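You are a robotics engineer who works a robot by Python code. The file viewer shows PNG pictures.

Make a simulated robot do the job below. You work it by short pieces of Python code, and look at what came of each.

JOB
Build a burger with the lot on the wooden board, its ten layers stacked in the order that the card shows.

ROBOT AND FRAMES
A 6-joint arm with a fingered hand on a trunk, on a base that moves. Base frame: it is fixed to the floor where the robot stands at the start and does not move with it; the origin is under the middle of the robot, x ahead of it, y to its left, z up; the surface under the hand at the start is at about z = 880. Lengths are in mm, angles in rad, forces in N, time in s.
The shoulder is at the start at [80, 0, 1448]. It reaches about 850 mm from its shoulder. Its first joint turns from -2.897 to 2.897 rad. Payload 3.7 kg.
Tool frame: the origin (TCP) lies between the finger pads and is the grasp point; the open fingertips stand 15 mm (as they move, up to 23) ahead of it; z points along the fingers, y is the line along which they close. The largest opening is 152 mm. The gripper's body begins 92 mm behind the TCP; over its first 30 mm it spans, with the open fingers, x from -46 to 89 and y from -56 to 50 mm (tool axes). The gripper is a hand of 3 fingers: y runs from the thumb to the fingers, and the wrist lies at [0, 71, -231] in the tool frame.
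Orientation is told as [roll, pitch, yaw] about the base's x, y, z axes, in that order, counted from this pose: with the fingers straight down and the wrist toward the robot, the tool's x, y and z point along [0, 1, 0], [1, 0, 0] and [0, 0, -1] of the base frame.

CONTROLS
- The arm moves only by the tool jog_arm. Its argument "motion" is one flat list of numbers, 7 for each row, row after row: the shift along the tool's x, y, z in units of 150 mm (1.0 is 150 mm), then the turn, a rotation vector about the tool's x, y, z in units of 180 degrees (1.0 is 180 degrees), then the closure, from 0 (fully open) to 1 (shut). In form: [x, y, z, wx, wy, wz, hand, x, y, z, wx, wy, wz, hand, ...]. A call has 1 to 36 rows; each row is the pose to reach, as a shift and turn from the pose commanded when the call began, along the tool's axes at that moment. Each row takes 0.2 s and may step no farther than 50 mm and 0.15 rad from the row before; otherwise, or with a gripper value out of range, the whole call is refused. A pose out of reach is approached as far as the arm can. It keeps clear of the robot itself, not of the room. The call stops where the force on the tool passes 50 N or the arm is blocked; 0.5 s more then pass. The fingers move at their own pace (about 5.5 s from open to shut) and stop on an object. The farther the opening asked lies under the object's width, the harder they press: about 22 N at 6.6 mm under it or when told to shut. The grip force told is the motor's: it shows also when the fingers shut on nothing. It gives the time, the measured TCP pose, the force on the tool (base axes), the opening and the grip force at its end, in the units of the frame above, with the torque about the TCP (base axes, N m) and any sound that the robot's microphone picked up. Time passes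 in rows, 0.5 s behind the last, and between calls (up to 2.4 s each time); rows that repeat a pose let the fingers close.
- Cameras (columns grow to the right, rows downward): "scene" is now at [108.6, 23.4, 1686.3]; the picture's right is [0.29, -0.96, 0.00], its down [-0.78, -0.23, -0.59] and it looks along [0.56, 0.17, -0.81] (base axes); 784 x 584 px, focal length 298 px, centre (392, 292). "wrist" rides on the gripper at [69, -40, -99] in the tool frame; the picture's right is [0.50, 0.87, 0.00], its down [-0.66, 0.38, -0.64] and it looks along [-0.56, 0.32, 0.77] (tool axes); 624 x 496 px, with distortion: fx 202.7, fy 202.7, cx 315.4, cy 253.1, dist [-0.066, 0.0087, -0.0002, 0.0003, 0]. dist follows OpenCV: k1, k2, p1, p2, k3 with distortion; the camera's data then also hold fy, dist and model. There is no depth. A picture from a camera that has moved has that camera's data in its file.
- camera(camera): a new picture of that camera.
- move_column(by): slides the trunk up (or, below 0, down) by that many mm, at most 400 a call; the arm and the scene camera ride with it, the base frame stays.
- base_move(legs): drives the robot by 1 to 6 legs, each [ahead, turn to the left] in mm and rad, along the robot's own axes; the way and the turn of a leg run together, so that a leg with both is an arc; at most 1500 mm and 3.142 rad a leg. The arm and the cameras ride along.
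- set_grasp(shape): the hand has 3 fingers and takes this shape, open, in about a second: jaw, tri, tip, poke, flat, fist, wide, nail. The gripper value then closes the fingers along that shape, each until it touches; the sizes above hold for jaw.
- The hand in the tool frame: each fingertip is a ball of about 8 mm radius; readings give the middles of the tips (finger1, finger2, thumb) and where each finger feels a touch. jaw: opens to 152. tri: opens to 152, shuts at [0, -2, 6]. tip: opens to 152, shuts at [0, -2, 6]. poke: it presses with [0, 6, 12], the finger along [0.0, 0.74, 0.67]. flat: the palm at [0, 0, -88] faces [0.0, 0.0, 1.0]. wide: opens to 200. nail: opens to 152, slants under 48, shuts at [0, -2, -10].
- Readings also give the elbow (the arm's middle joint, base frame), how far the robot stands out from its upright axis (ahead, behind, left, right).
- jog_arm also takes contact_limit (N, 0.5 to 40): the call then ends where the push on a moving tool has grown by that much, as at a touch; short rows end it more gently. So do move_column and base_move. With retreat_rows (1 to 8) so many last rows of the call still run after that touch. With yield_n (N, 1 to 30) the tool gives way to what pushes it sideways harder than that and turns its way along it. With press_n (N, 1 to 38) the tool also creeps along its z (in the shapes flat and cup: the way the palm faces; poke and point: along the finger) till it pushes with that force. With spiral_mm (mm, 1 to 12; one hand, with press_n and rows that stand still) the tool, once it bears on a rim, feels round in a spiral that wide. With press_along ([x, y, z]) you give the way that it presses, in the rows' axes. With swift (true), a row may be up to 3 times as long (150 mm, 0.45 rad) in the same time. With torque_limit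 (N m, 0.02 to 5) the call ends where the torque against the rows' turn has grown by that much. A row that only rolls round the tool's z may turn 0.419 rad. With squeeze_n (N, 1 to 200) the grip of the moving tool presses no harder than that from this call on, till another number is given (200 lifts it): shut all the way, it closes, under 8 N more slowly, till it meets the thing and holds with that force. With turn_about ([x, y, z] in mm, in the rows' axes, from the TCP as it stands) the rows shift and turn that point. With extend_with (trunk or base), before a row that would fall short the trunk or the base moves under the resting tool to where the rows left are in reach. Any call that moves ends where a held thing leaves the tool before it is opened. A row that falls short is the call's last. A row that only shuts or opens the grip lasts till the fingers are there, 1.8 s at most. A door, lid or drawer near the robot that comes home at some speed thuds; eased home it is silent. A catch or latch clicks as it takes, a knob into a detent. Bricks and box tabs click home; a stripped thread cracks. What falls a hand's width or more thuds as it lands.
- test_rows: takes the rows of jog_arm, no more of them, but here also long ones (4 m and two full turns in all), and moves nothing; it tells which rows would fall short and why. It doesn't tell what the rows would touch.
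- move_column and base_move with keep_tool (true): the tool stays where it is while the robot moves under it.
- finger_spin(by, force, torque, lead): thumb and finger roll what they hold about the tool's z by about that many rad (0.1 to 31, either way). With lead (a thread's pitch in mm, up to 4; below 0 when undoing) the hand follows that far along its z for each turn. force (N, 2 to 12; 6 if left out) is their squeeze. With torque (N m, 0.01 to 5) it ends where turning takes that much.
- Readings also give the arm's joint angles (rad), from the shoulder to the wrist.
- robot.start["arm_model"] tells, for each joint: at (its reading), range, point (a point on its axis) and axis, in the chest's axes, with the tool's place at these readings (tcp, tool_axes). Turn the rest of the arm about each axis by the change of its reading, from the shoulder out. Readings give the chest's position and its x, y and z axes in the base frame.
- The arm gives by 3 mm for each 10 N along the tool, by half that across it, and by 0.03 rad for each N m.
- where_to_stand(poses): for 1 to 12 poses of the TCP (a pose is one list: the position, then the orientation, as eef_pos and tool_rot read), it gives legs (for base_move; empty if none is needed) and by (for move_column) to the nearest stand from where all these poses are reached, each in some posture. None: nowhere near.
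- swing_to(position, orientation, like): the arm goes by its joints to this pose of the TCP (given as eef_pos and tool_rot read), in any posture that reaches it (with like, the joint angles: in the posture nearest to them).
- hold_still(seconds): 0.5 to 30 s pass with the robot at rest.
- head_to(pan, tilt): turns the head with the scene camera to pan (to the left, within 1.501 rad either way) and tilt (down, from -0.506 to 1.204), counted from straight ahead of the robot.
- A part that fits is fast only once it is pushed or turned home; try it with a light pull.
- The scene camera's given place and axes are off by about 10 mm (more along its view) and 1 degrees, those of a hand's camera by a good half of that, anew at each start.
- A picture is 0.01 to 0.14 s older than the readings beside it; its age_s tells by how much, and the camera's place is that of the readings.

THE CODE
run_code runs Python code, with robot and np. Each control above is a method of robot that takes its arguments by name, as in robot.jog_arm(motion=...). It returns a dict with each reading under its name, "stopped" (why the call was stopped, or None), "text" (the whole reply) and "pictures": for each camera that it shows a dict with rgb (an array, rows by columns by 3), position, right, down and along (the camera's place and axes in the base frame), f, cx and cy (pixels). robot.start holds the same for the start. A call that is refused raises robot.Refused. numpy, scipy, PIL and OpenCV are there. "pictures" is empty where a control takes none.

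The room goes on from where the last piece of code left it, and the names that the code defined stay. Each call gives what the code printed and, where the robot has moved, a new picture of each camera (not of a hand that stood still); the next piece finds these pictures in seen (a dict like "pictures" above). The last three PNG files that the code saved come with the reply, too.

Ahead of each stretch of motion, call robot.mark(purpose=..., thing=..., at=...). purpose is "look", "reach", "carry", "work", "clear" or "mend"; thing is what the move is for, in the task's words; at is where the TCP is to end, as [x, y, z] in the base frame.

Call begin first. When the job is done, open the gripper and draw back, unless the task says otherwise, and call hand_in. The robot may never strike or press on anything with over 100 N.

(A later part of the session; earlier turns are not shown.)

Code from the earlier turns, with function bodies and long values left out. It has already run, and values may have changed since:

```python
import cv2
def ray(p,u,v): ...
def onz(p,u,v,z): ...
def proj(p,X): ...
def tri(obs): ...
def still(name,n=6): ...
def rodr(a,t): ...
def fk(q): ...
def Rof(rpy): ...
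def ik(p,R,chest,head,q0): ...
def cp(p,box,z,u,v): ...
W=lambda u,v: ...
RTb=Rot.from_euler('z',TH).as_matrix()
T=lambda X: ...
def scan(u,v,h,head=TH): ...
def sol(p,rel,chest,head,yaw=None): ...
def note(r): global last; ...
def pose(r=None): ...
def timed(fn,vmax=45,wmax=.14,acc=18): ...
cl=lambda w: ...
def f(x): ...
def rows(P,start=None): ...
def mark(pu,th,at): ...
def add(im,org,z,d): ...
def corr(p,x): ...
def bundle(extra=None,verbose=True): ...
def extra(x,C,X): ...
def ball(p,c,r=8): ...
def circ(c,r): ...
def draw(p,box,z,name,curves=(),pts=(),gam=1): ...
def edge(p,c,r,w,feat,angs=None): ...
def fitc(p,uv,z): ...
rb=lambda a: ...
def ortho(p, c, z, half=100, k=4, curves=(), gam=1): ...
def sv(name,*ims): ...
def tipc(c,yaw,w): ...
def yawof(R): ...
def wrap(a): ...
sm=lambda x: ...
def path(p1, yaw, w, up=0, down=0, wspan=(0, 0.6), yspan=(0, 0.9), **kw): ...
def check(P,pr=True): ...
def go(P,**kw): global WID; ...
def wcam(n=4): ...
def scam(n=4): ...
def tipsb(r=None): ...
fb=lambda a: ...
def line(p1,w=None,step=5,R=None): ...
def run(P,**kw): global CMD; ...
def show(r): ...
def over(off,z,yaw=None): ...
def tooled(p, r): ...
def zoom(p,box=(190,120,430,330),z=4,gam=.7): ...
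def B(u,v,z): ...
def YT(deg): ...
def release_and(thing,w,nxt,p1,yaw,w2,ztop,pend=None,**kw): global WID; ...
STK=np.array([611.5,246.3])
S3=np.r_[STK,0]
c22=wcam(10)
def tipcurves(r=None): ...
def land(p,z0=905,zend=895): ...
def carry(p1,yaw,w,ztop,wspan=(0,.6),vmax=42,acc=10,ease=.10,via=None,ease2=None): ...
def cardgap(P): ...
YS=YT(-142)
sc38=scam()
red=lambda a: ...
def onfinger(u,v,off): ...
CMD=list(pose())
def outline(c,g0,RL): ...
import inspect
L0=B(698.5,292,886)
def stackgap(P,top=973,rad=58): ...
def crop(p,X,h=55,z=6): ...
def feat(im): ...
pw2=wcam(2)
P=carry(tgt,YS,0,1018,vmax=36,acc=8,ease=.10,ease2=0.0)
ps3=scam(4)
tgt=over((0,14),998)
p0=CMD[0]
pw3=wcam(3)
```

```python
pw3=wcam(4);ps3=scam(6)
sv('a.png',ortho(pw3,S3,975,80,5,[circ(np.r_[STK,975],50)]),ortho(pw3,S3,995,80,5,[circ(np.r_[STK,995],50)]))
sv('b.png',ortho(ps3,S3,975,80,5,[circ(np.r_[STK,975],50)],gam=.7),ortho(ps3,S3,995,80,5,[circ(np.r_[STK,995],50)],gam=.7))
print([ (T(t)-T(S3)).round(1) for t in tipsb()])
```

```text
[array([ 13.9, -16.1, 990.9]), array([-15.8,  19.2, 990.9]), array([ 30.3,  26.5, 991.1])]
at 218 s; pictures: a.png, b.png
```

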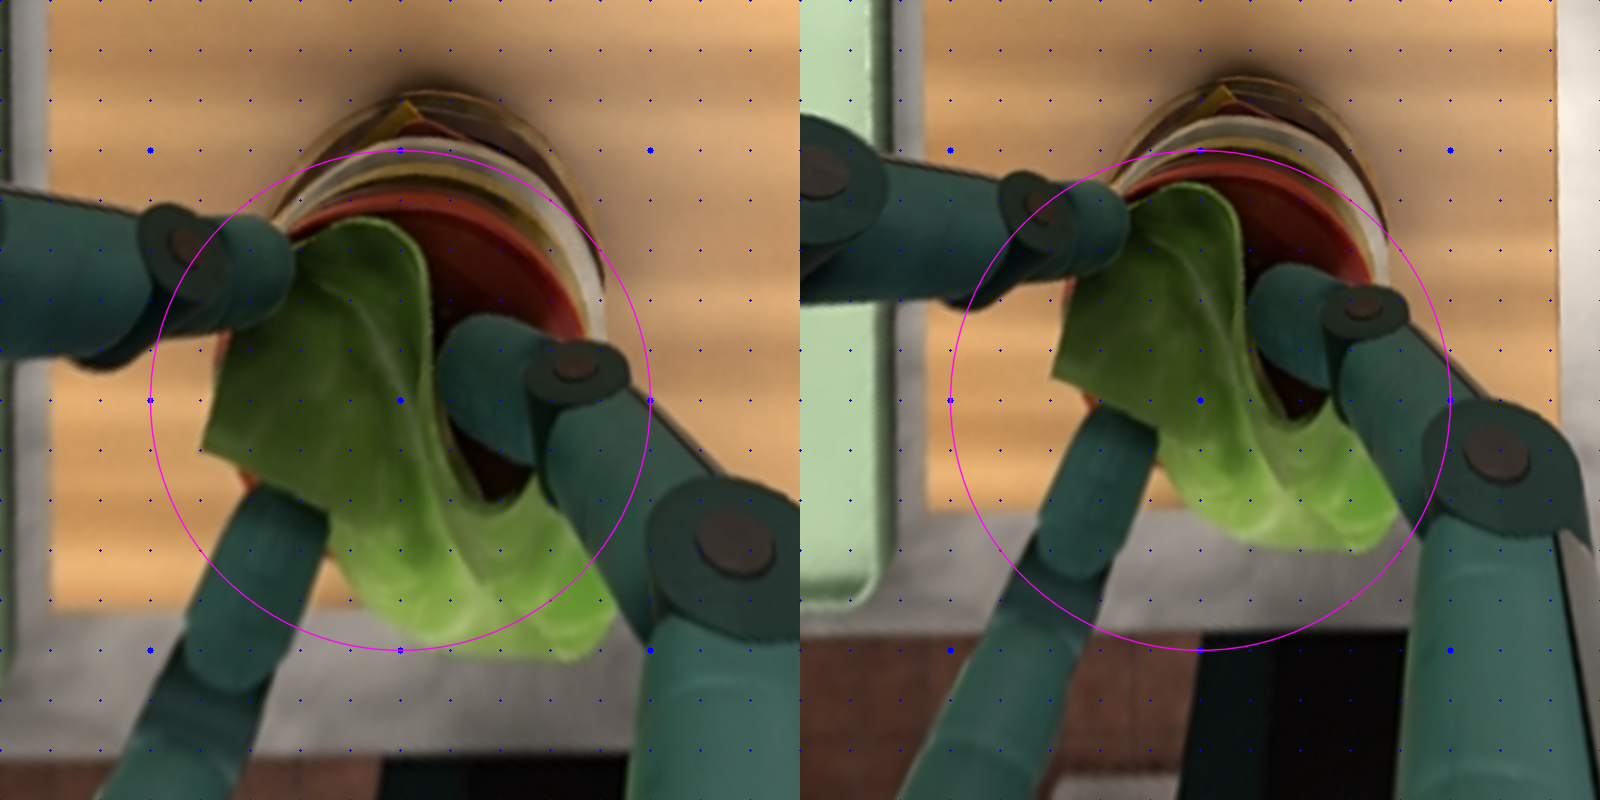

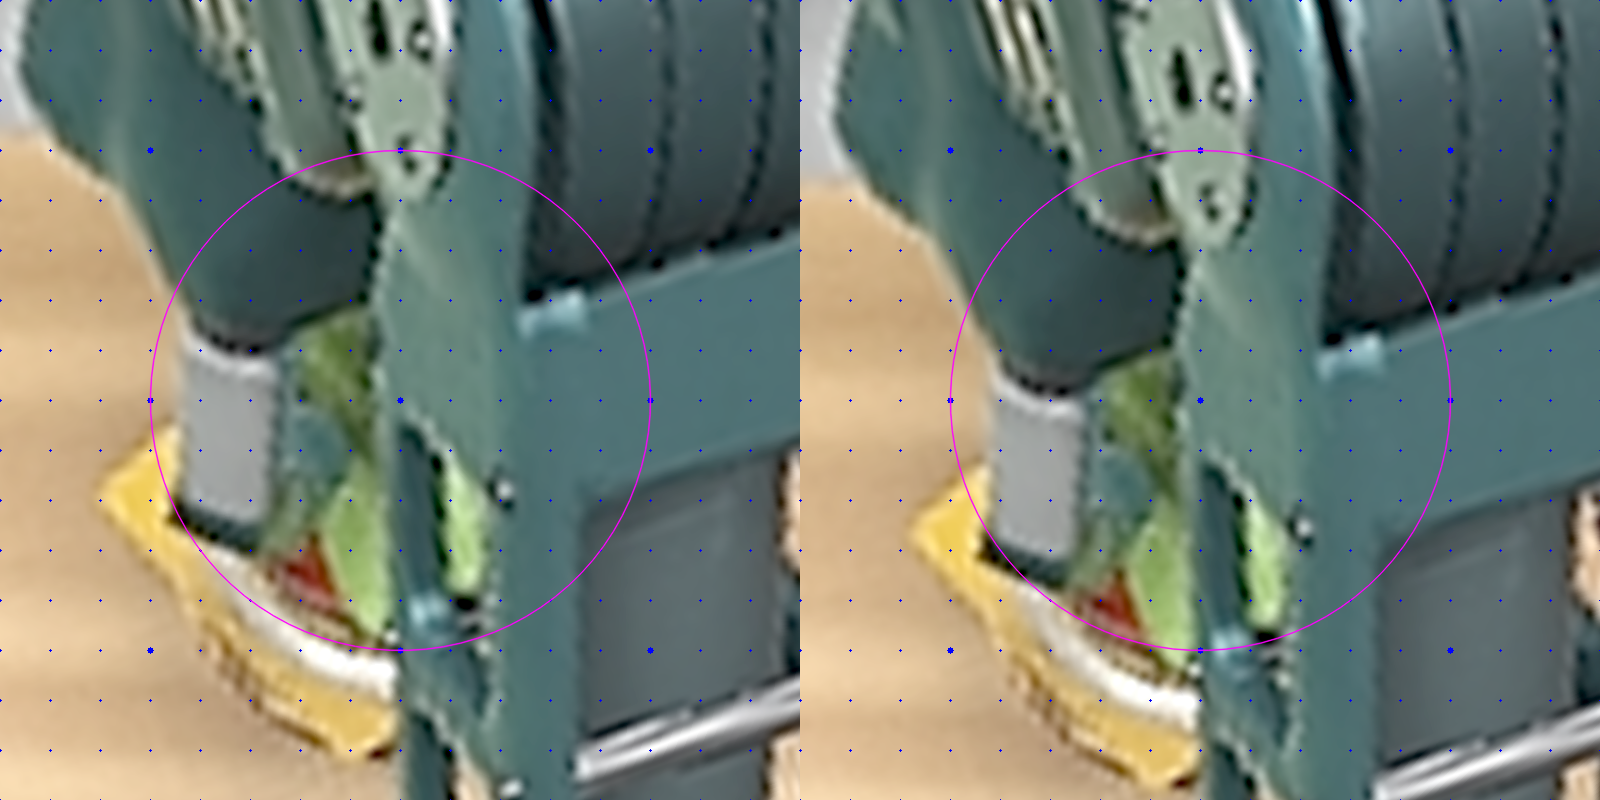

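```python
tgt=over((0,22),999)
p0=CMD[0]
mark('carry','lettuce',tgt)
r=go([(p0+(tgt-p0)*k,CMD[1],cl(w)) for k,w in ((.35,38),(.7,38),(1,43),(1,49),(1,55))])
pw3=wcam(3);ps3=scam(5)
sv('a.png',zoom(pw3,(190,130,440,350),5,.8))
sv('b.png',ortho(pw3,S3,975,80,5,[circ(np.r_[STK,975],50)]),ortho(ps3,S3,975,80,5,[circ(np.r_[STK,975],50)],gam=.7))
```

```text
every row is in reach 0.0
{'stopped': None, 't': 219.8, 'eef_pos': [620.7, 265.3, 997.0], 'tool_rot': [0.003, 0.001, -2.192], 'ft_force': [-0.2, 0.3, 0.3], 'mean force': [0.17, 0.08, -0.23], 'torque': [-0.04, -0.03, 0.01], 'width': 53.7, 'grip_force': 0.1, 'fingertips': [[30.7, 18.7, 5.4], [-30.8, 18.9, 6.0], [0.5, -35.7, 5.7]], 'joint angles': [-0.014, 0.086, 0.0, 2.393, 0.384, -1.848, 2.77], 'chest position': [267.2, 93.3, 1379.9]}
at 220 s; pictures: scene, wrist, a.png, b.png
```

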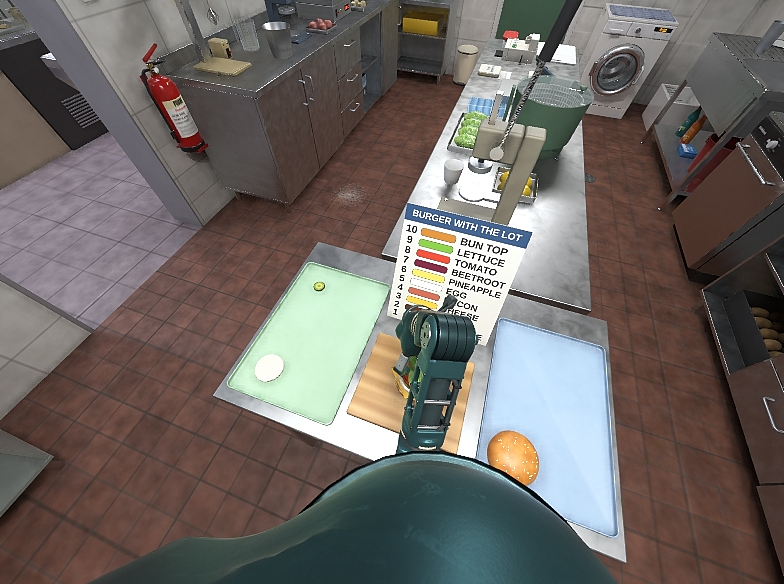

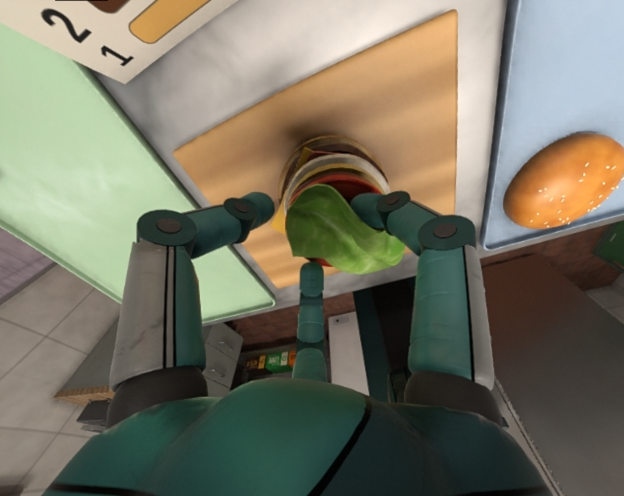

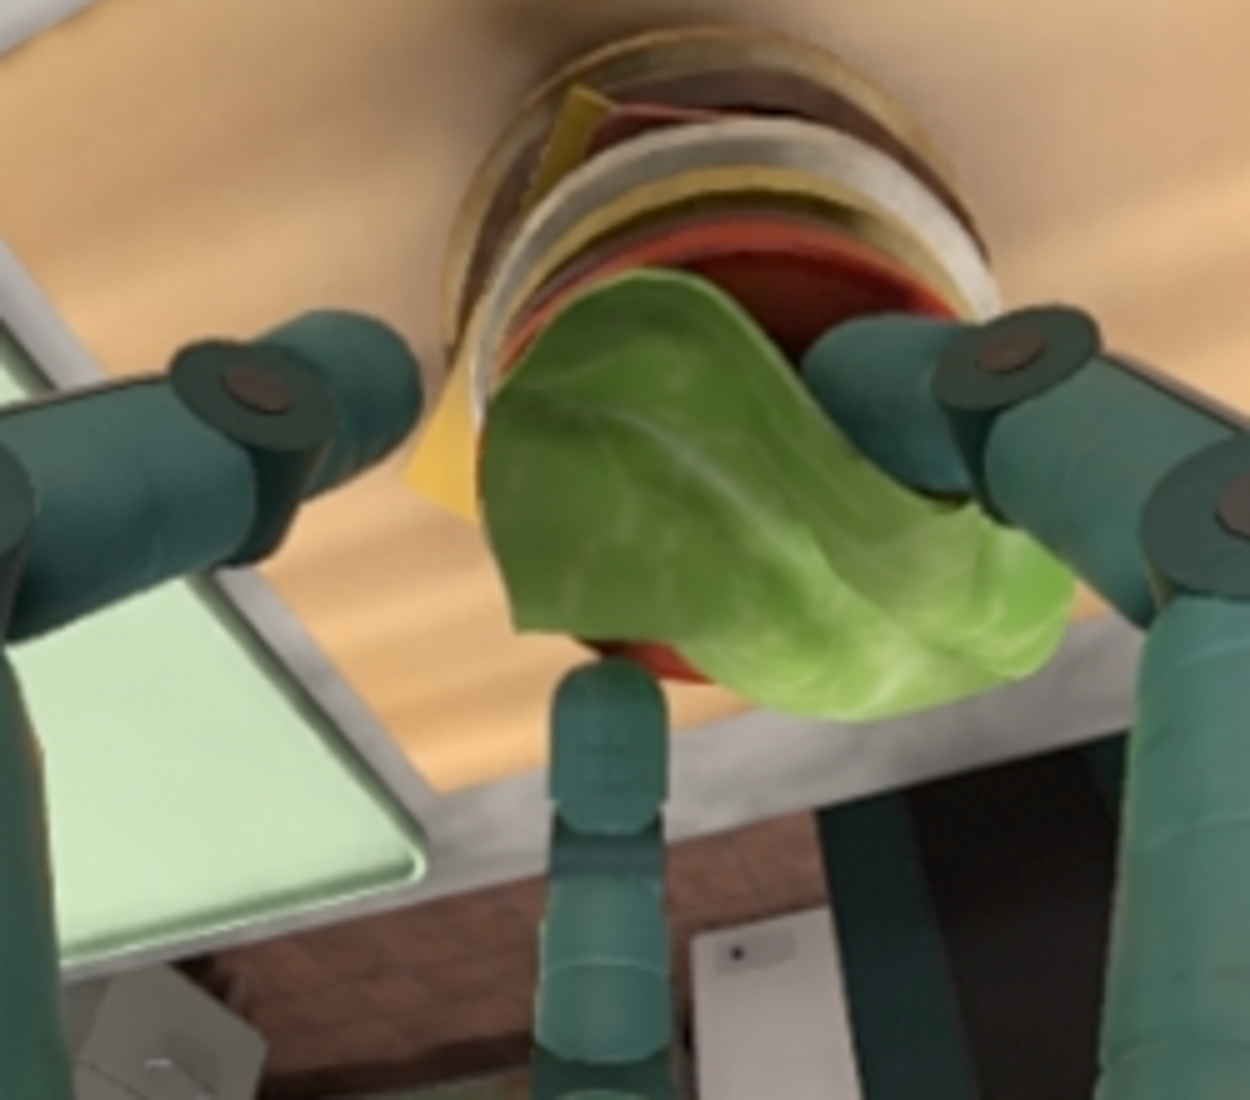

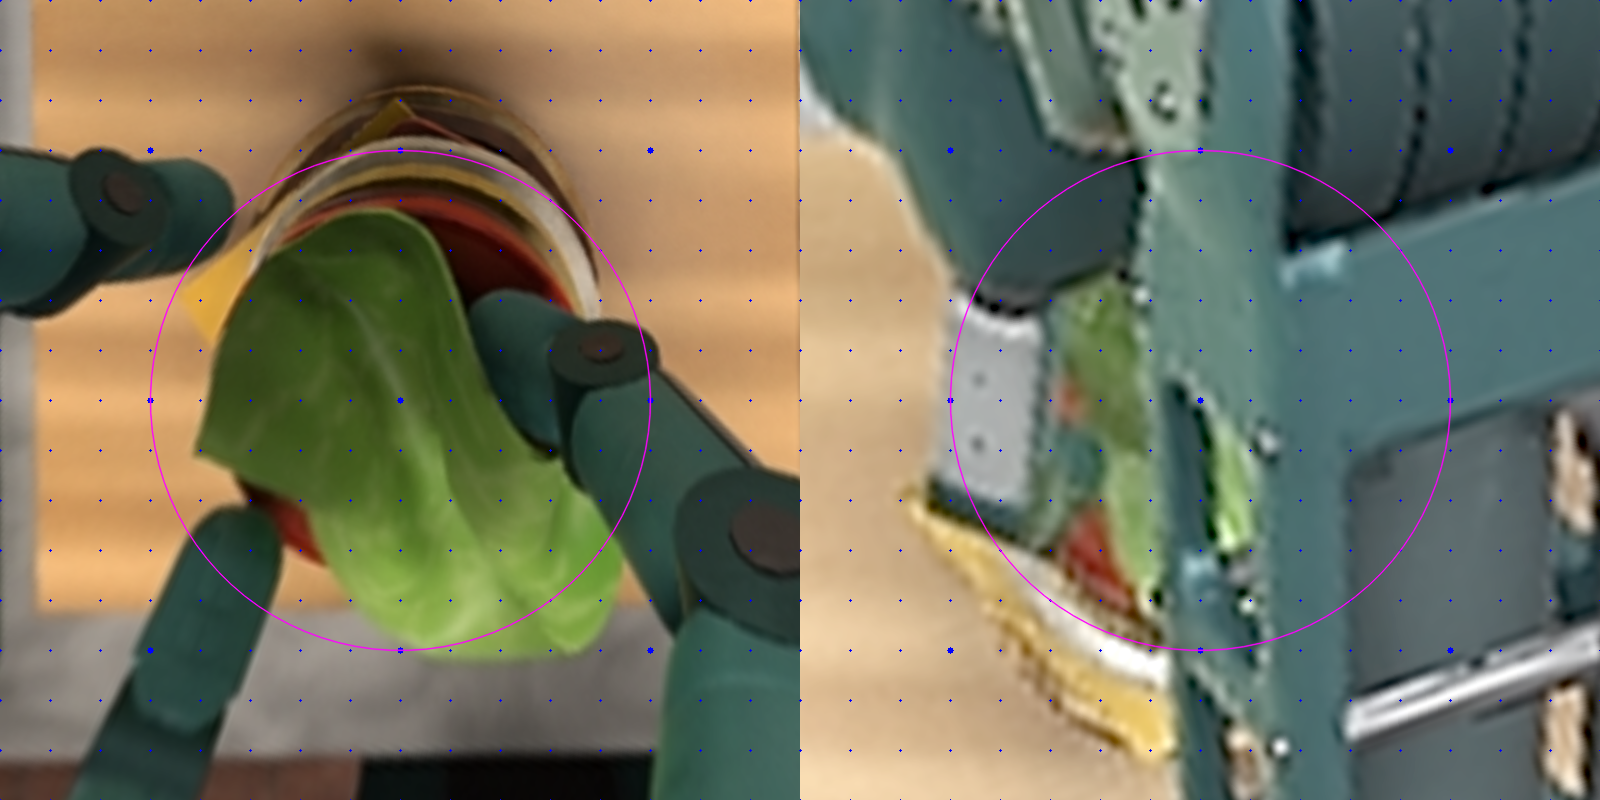

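```python
pw4=wcam(8);ps4=scam(10)
print([ (T(t)-T(S3)).round(1) for t in tipsb()], T(pw4['position'])-T(S3))
box=(270,165,420,285);Z=9
im=zoom(pw4,box,Z,.55).copy()
for t in tipsb():
    d=t-pw4['position'];d/=np.linalg.norm(d);e1=np.cross(d,[0,0,1]);e1/=np.linalg.norm(e1);e2=np.cross(d,e1)
    C=np.array([t+8*(np.cos(a)*e1+np.sin(a)*e2) for a in np.linspace(0,6.283,40)])
    uv=(proj(pw4,C)+.5-box[:2])*Z;cv2.polylines(im,[uv.astype(np.int32)],True,(255,0,255),1)
sv('a.png',im)
sv('b.png',zoom(ps4,(380,345,450,410),14,.7))
```

```text
[array([ 18.4, -20.1, 991.7]), array([-19.7,  28.2, 990.9]), array([ 42.6,  37.2, 991.3])] [  83.046  -15.526 1097.824]
at 220 s; pictures: a.png, b.png
```

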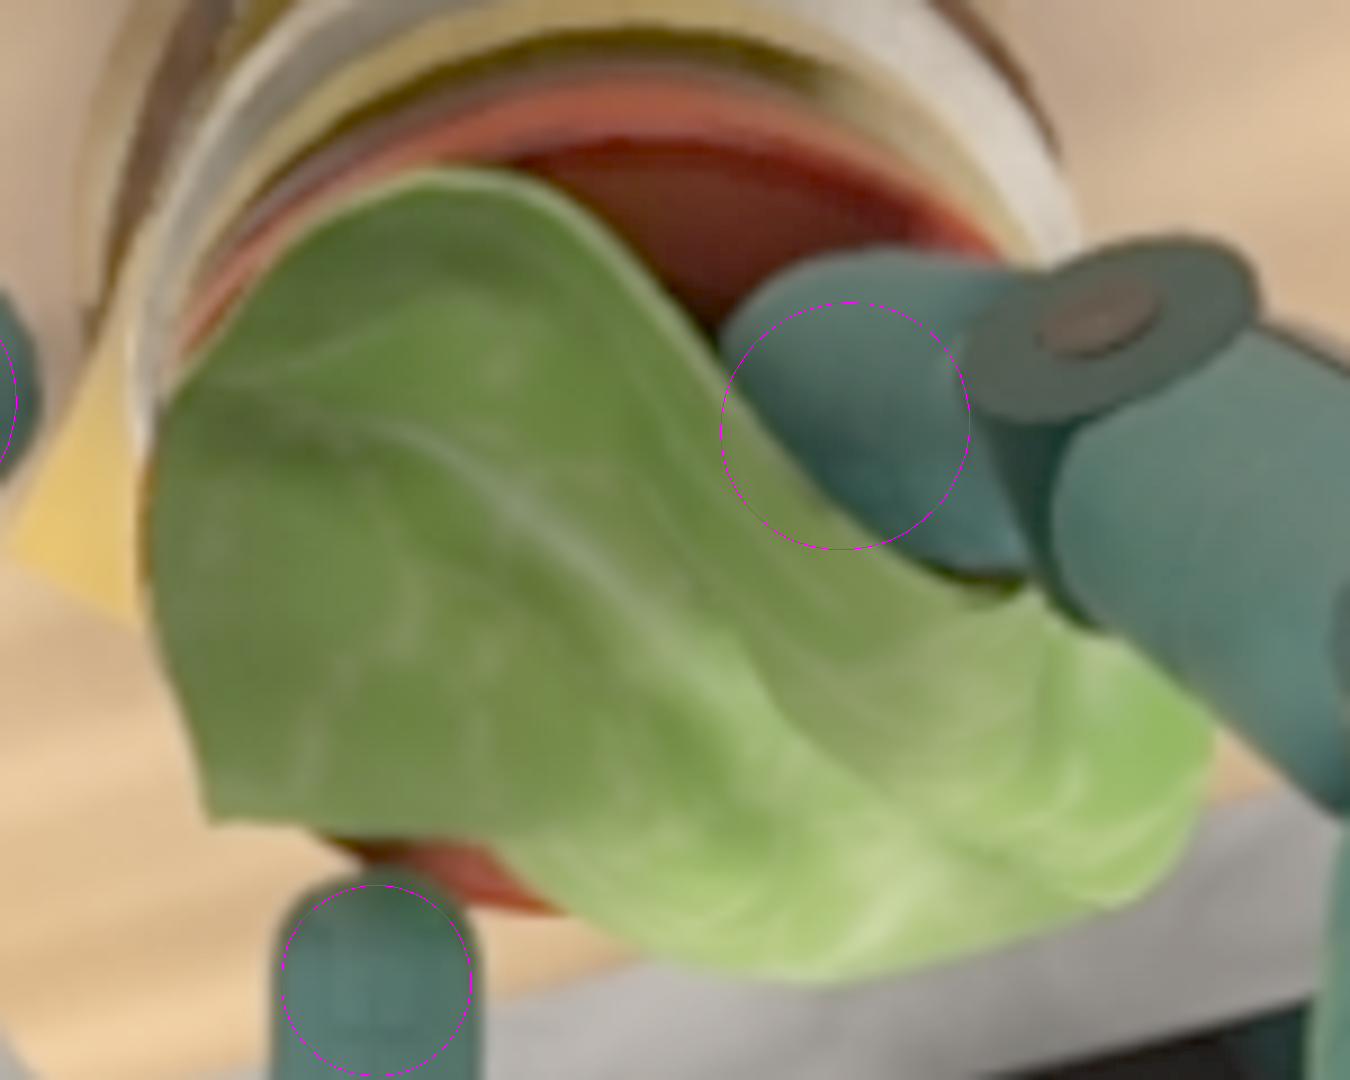

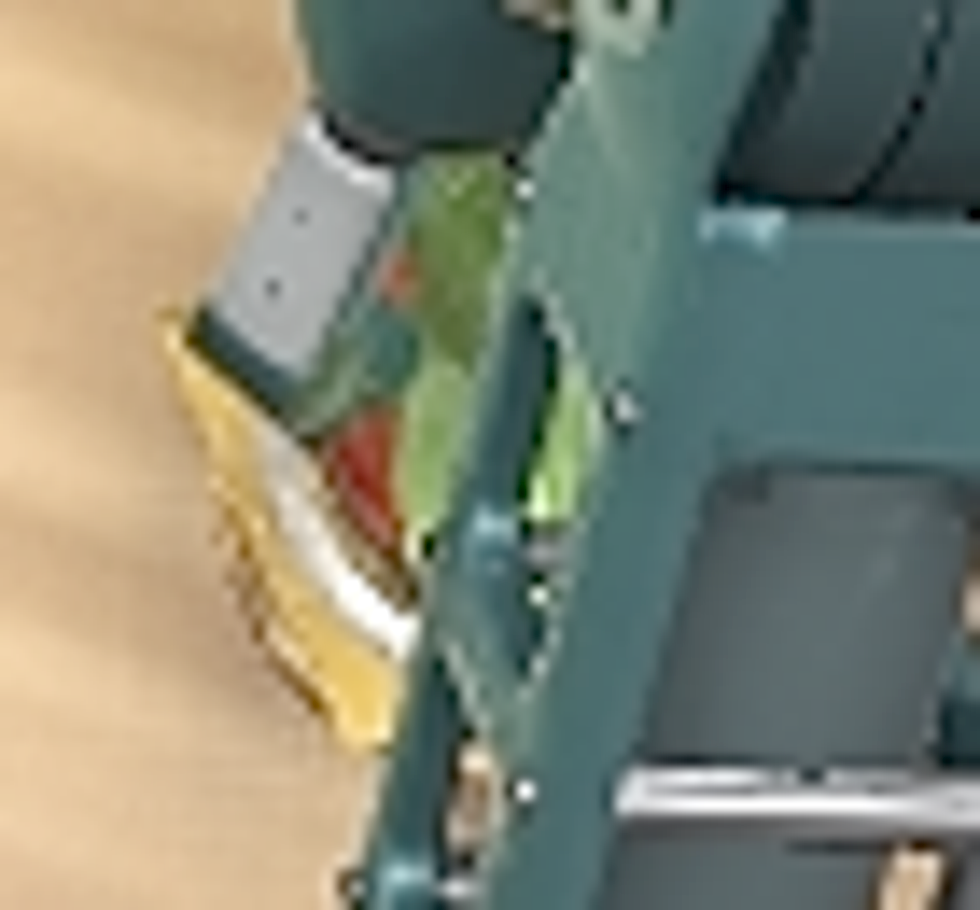

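```python
def rel(du,dv,z): return np.r_[STK,0]+RTb@[du,dv,0]+[0,0,z]
tgt=rel(6,5,1000)
mark('mend','lettuce',tgt)
p0=CMD[0]
P=[(p0+(tgt-p0)*k,CMD[1],cl(w)) for k,w in ((.2,49),(.4,44),(.6,38),(.8,33),(1,27),(1,20))]+[(tgt,CMD[1],1.0)]
r=go(P,squeeze_n=4)
pw3=wcam(1)
sv('a.png',zoom(pw3,(190,130,440,350),5,.8))
```

```text
every row is in reach 0.0
{'stopped': None, 't': 221.5, 'eef_pos': [615.1, 254.2, 999.0], 'tool_rot': [0.003, 0.001, -2.192], 'ft_force': [0.1, 0.0, 0.4], 'mean force': [-0.43, -0.11, -0.14], 'torque': [0.0, -0.01, 0.01], 'width': 26.6, 'grip_force': 4.2, 'fingertips': [[13.9, 7.4, 3.9], [-15.1, 9.2, 3.8], [0.2, -17.7, 4.0]], 'joint angles': [0.017, 0.063, 0.0, 2.431, 0.405, -1.871, 2.758], 'chest position': [267.2, 93.3, 1379.9]}
at 222 s; pictures: scene, wrist, a.png
```

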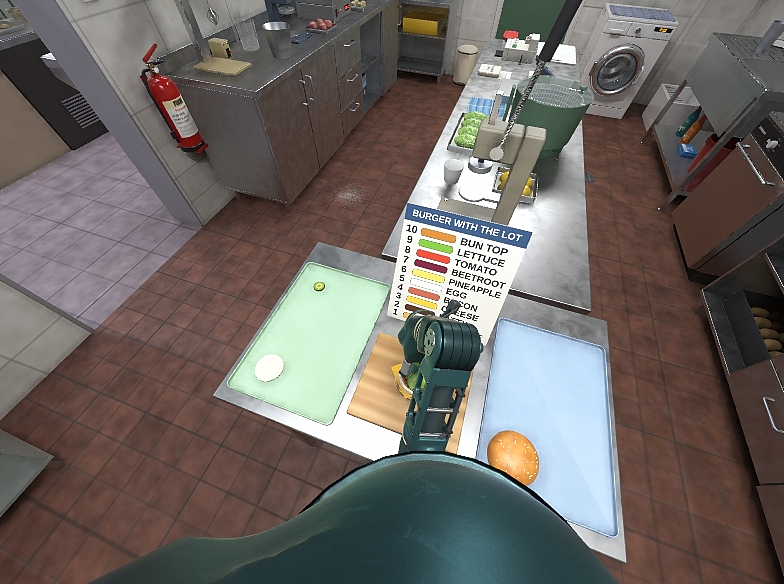

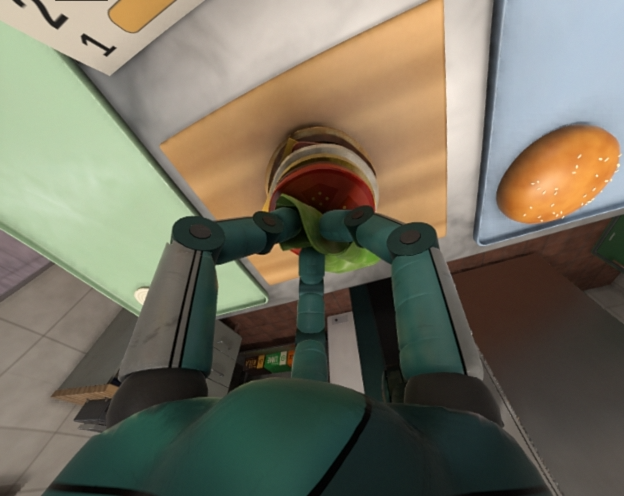

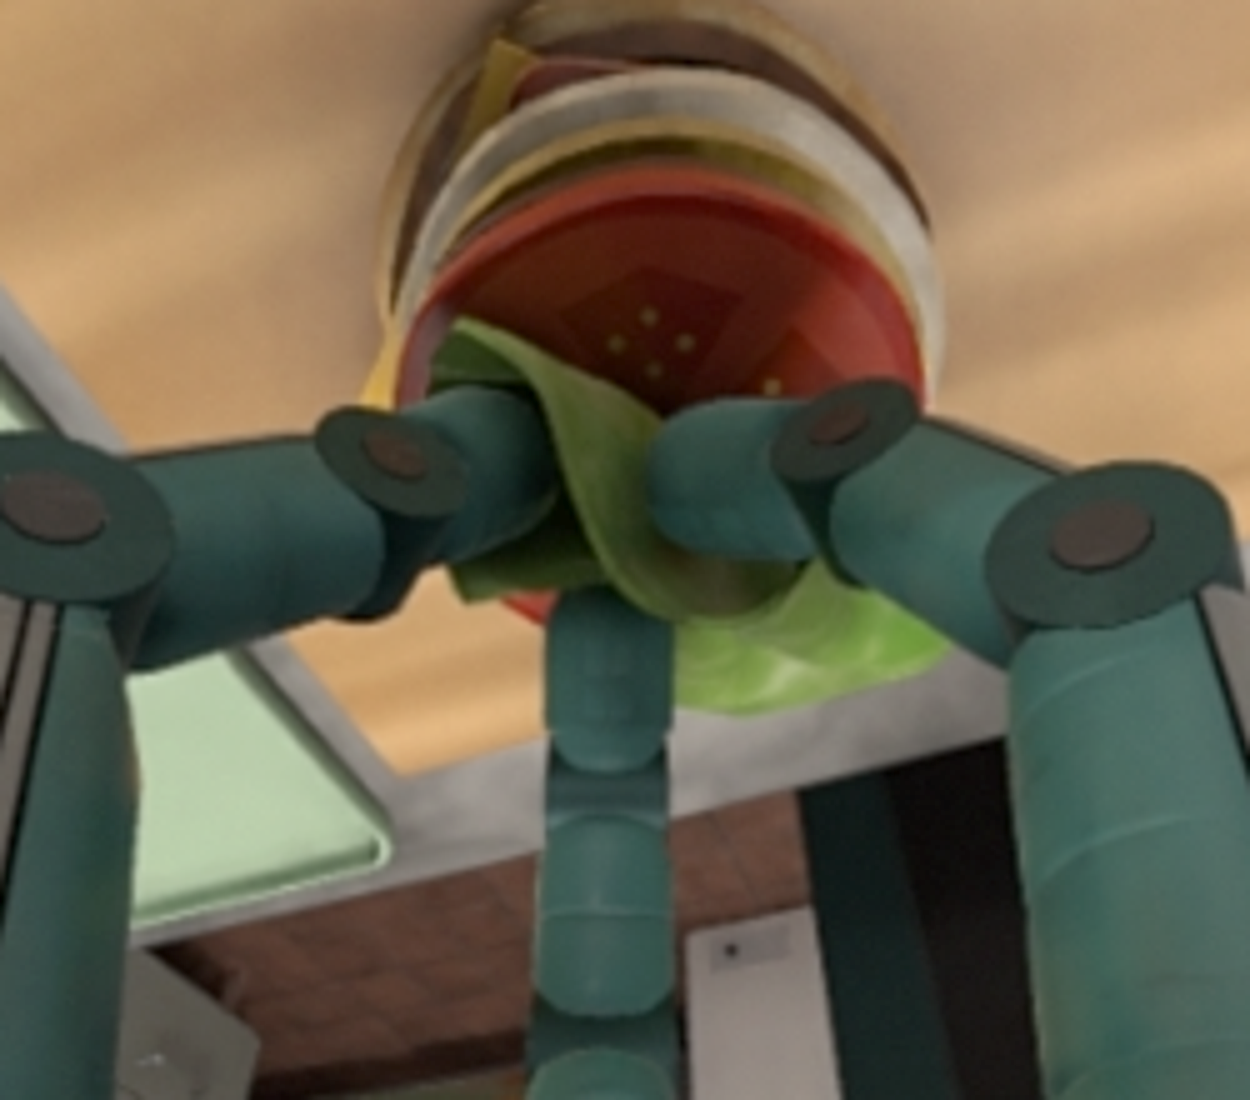

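```python
mark('mend','lettuce',CMD[0]+[0,0,55])
r=note(robot.move_column(by=55));CMD=[CMD[0]+[0,0,55],CMD[1]]
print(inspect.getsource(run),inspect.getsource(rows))
pw3=wcam(3);ps3=scam(6)
sv('a.png',zoom(pw3,(190,130,440,350),5,.6))
sv('b.png',crop(ps3,np.r_[STK,1000],40,12))
```

```text
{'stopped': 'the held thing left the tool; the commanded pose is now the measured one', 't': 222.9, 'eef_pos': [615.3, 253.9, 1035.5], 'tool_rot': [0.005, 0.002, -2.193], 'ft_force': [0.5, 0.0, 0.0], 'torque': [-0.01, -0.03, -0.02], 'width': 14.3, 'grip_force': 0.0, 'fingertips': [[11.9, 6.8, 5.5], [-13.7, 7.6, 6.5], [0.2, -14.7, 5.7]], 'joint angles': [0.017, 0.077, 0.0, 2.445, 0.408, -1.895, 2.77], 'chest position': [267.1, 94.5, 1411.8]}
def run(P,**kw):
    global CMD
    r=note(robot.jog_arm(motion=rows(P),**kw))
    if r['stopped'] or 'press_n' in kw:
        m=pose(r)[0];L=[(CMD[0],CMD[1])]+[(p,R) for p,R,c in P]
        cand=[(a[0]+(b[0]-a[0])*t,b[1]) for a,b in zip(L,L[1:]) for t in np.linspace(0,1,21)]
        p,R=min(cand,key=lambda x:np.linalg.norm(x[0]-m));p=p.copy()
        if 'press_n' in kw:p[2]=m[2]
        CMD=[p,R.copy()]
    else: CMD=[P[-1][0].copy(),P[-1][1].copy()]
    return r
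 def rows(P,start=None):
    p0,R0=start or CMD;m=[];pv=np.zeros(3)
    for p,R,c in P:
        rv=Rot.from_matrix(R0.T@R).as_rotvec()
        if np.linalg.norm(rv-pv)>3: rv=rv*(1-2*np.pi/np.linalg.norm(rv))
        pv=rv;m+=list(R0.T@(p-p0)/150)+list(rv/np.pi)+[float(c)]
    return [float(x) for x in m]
at 223 s; pictures: scene, wrist, a.png, b.png
```

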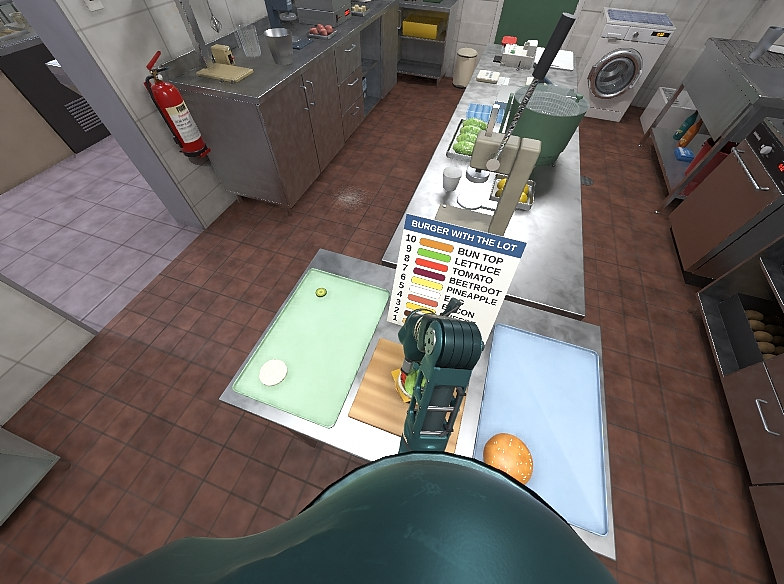

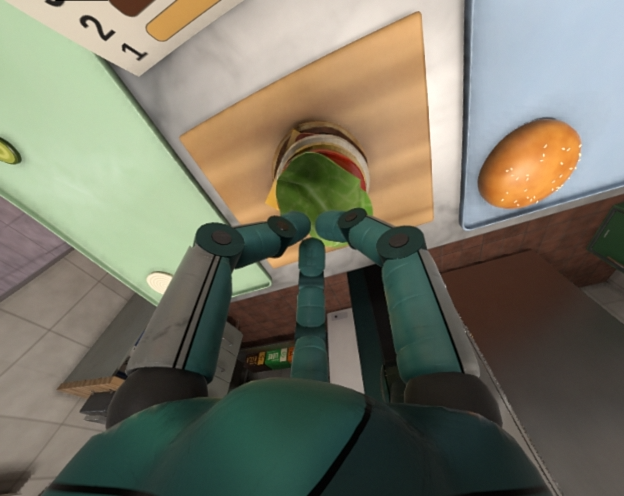

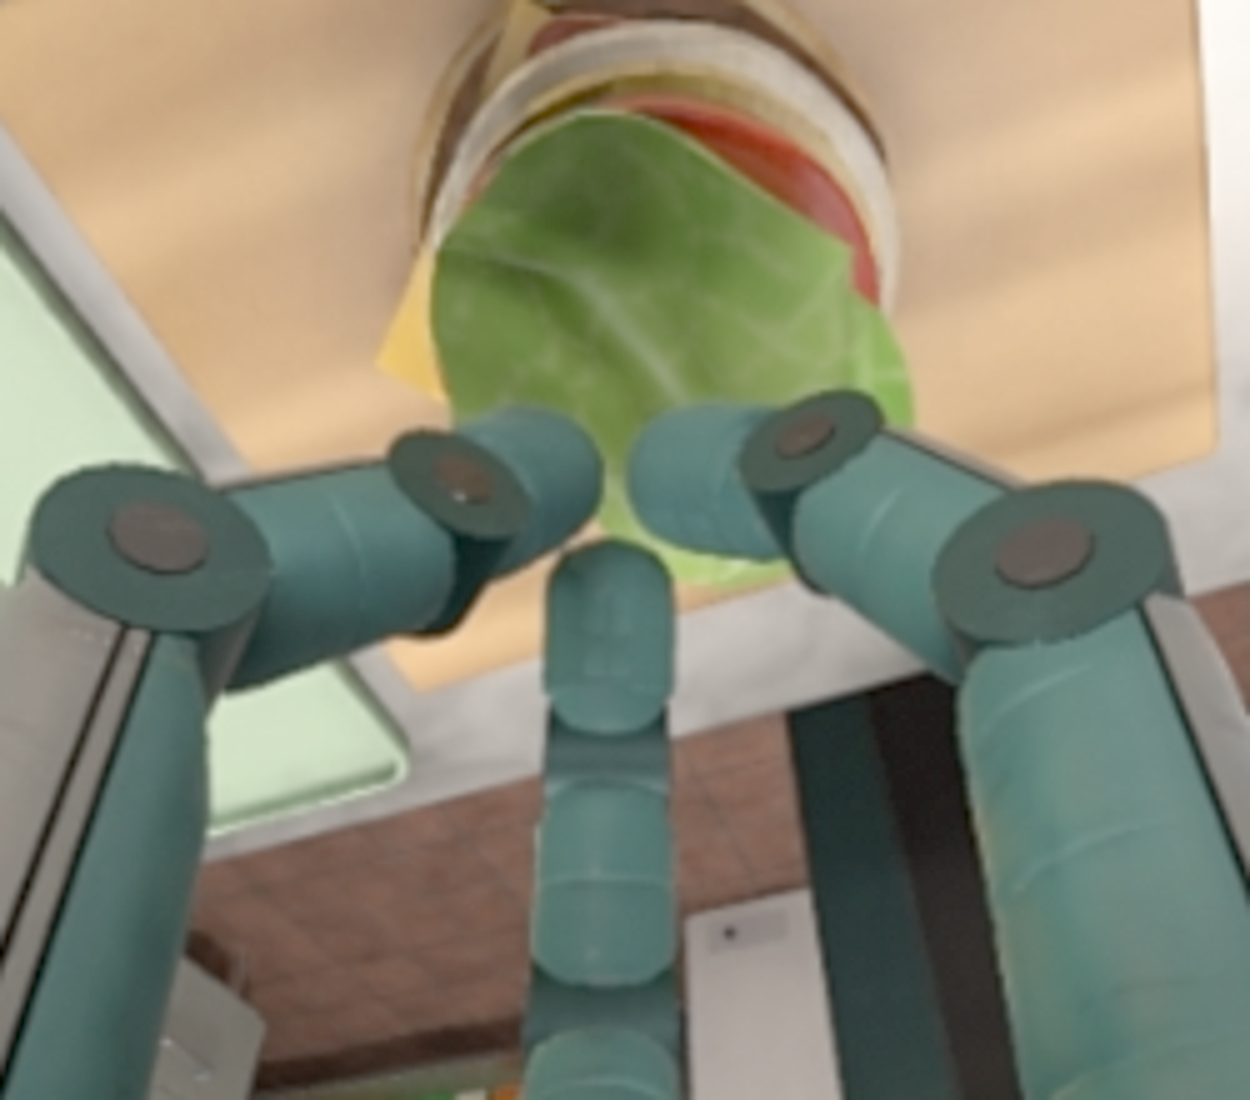

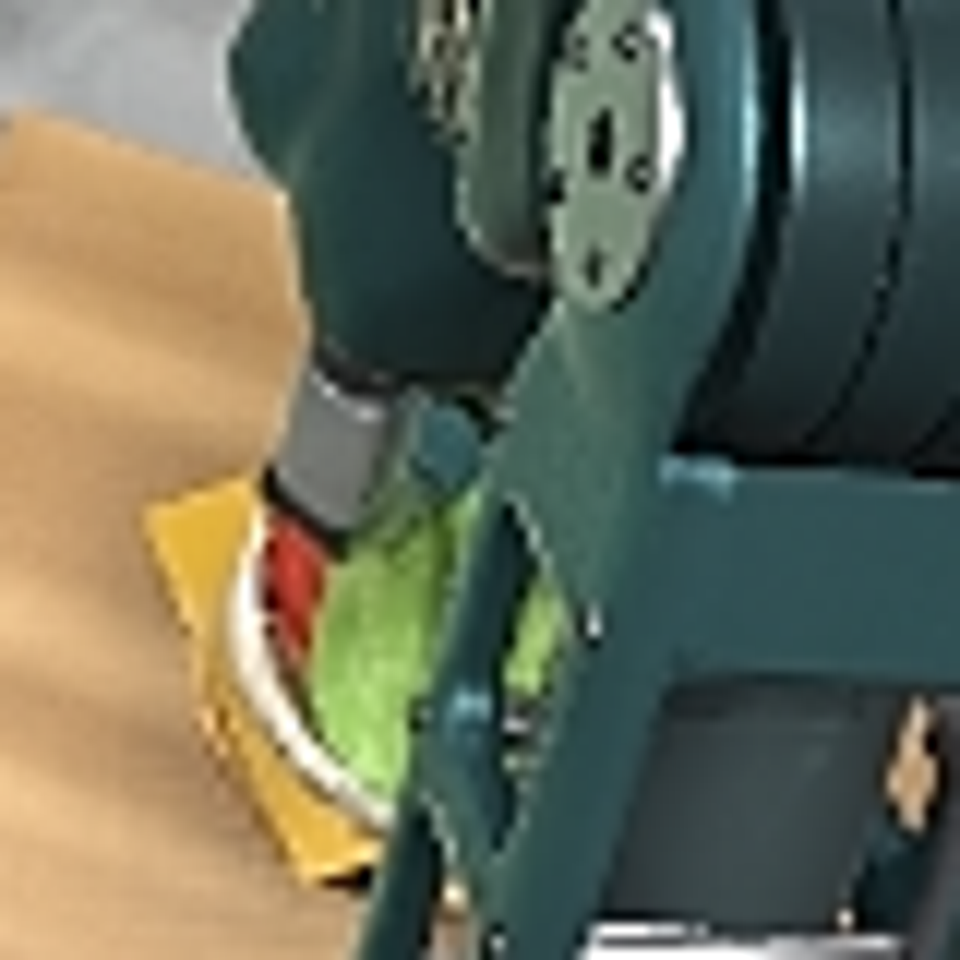

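```python
CMD=[pose()[0],Rof([0,0,YS])]
CMD=list(pose())
pw5=wcam(8);ps5=scam(10)
print(T(pw5['position'])-T(S3))
sv('a.png',ortho(pw5,S3,978,70,6,[circ(np.r_[STK,978],50)],gam=.7),ortho(ps5,S3,978,70,6,[circ(np.r_[STK,978],50)],gam=.8))
def enh(im,g=3):
    f=im.astype(np.float32);b=cv2.GaussianBlur(f,(0,0),25);return np.clip(b+(f-b)*g,0,255).astype(np.uint8)
sv('b.png',enh(ortho(pw5,S3,983,60,6,gam=.7)),enh(ortho(sc38,L0,886,60,6,gam=1.6),2))
sv('c.png',enh(ortho(pw4,S3,990,60,6,gam=.7)),enh(ortho(c22,L0,884,60,6,gam=1.3),2))
```

```text
[  72.918  -23.392 1136.621]
at 223 s; pictures: a.png, b.png, c.png
```

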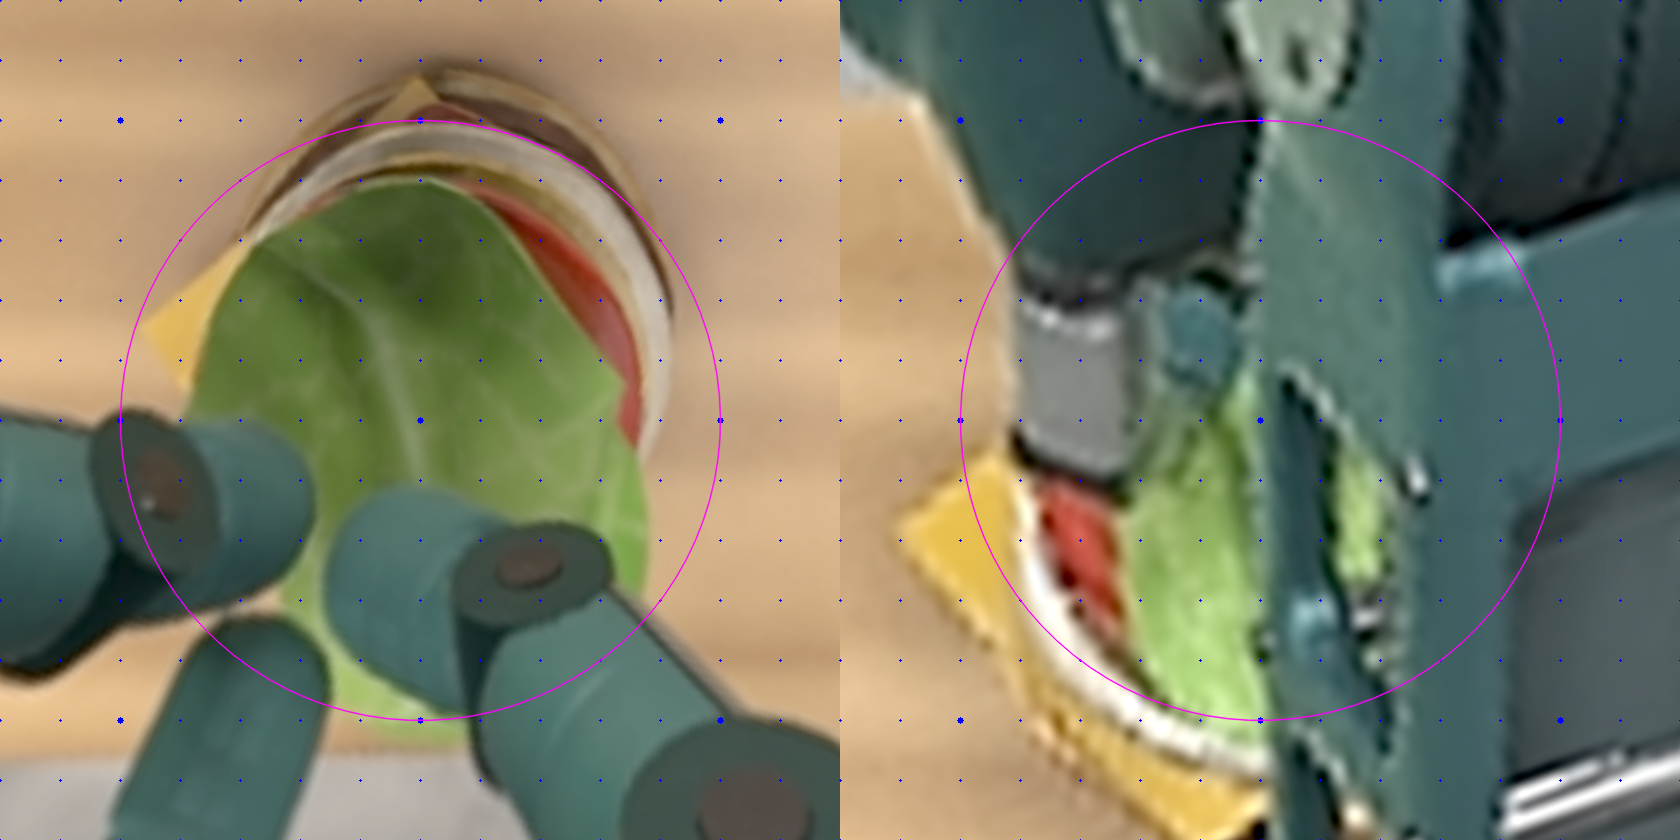

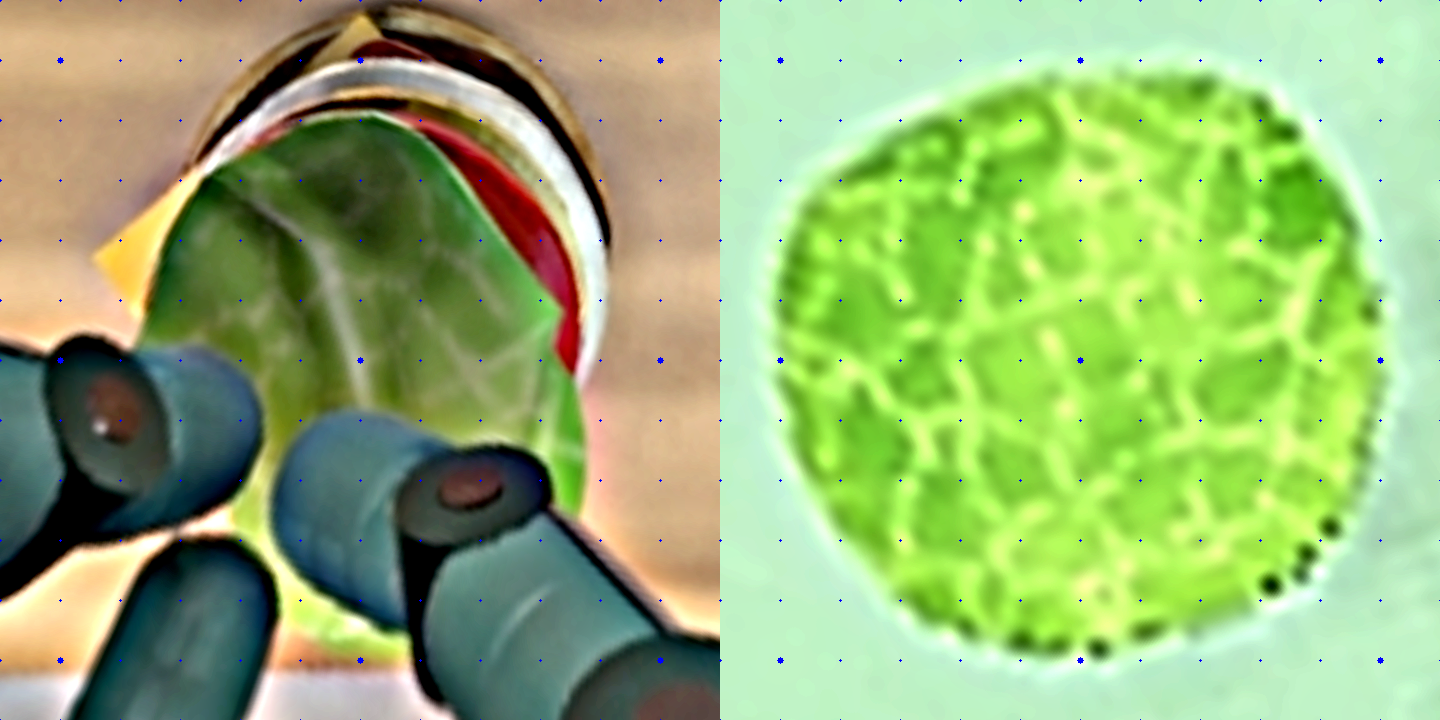

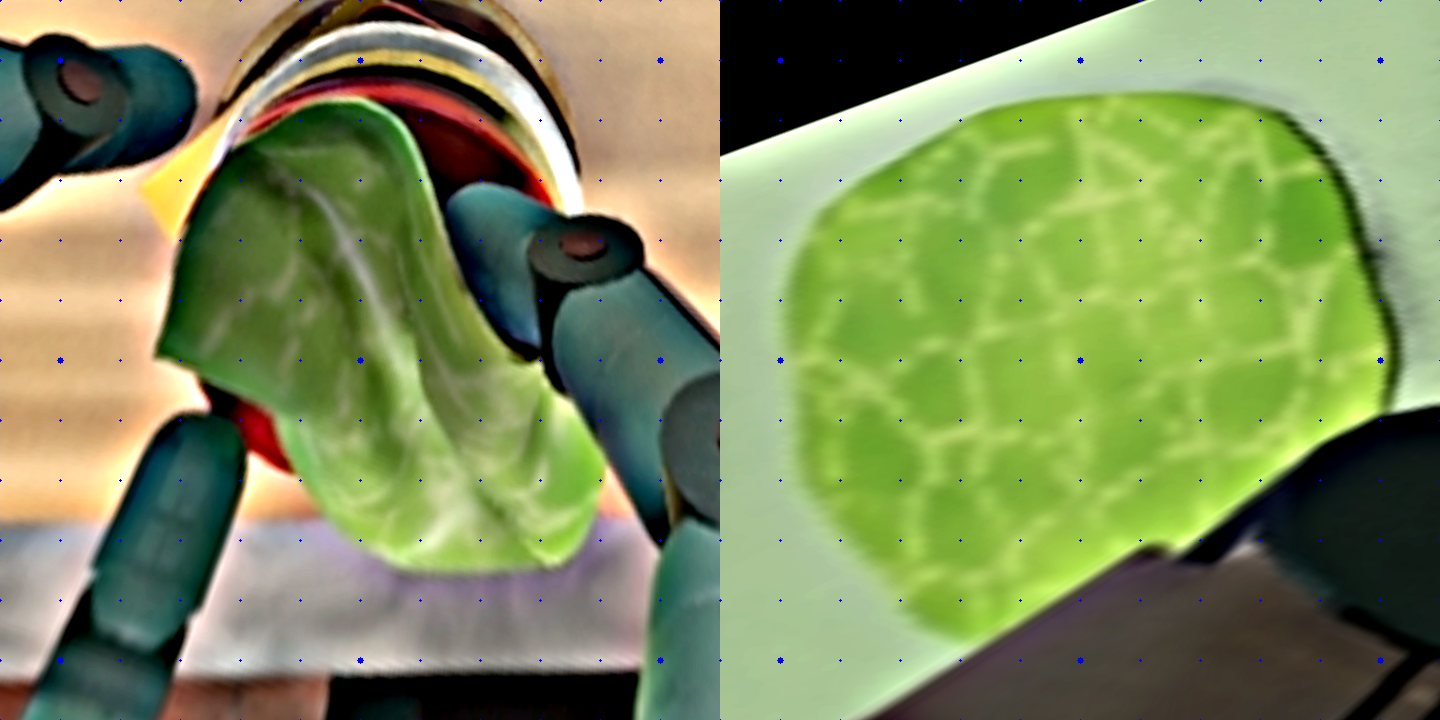

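```python
WID=14
tgt=rel(-12,-72,1035)
mark('clear','lettuce',tgt)
P=path(tgt,YT(-155),85,wspan=(0,1),yspan=(0,1),vmax=14,acc=5)
check(P);print(cardgap(P),stackgap(P,top=995))
r=go(P)
pw6=wcam(8);ps6=scam(10)
print(T(pw6['position'])-T(S3))
sv('a.png',ortho(pw6,S3,978,70,6,[circ(np.r_[STK,978],50)],gam=.8),ortho(ps6,S3,978,70,6,[circ(np.r_[STK,978],50)],gam=1.1))
sv('b.png',crop(pw6,np.r_[STK,965],80,7))
```

```text
[ 661.2   66.6 1035.5] -2.2 23 [ 0.03  0.07  2.44  0.41 -1.89  2.76] 0.0 [ 422.   20. 1074.]
[ 659.4   59.1 1035.4] -2.22 31 [ 0.05  0.07  2.45  0.41 -1.89  2.76] 0.0 [ 420.   19. 1074.]
[ 656.8   47.3 1035.4] -2.26 39 [ 0.1   0.06  2.46  0.42 -1.9   2.76] 0.0 [ 417.   17. 1073.]
[ 654.1   35.5 1035.3] -2.29 47 [ 0.14  0.05  2.47  0.42 -1.9   2.76] 0.0 [ 414.   14. 1073.]
[ 651.4   23.7 1035.2] -2.33 54 [ 0.18  0.04  2.48  0.43 -1.91  2.75] 0.0 [ 412.   12. 1072.]
[ 648.7   12.  1035.1] -2.36 61 [ 0.23  0.04  2.49  0.44 -1.91  2.75] 0.0 [ 409.   11. 1072.]
[ 646.3    1.  1035.1] -2.39 70 [ 0.27  0.03  2.49  0.45 -1.92  2.74] 0.0 [ 408.    9. 1072.]
[ 644.7   -5.7 1035. ] -2.41 77 [ 0.3   0.03  2.5   0.45 -1.92  2.74] 0.0 [ 407.    8. 1072.]
[ 644.1   -8.2 1035. ] -2.42 85 [ 0.31  0.03  2.5   0.45 -1.92  2.74] 0.0 [ 406.    8. 1072.]
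every row is in reach 0.0
[132. 135. 139. 142. 146. 149. 151. 152. 152.] [24. 24. 24. 24. 24. 24. 24. 24. 24.]
every row is in reach 0.0
{'stopped': None, 't': 225.5, 'eef_pos': [619.5, 172.0, 1035.7], 'tool_rot': [-0.004, -0.004, -2.421], 'ft_force': [0.1, 0.9, -1.3], 'torque': [-0.03, -0.04, 0.01], 'width': 79.0, 'grip_force': 0.0, 'fingertips': [[41.1, 23.9, 5.4], [-40.8, 24.2, 6.3], [0.3, -48.6, 6.0]], 'joint angles': [0.312, 0.031, 0.0, 2.499, 0.456, -1.927, 2.742], 'chest position': [266.7, 94.3, 1412.2]}
[  48.032 -118.79  1135.866]
at 225 s; pictures: scene, wrist, a.png, b.png
```

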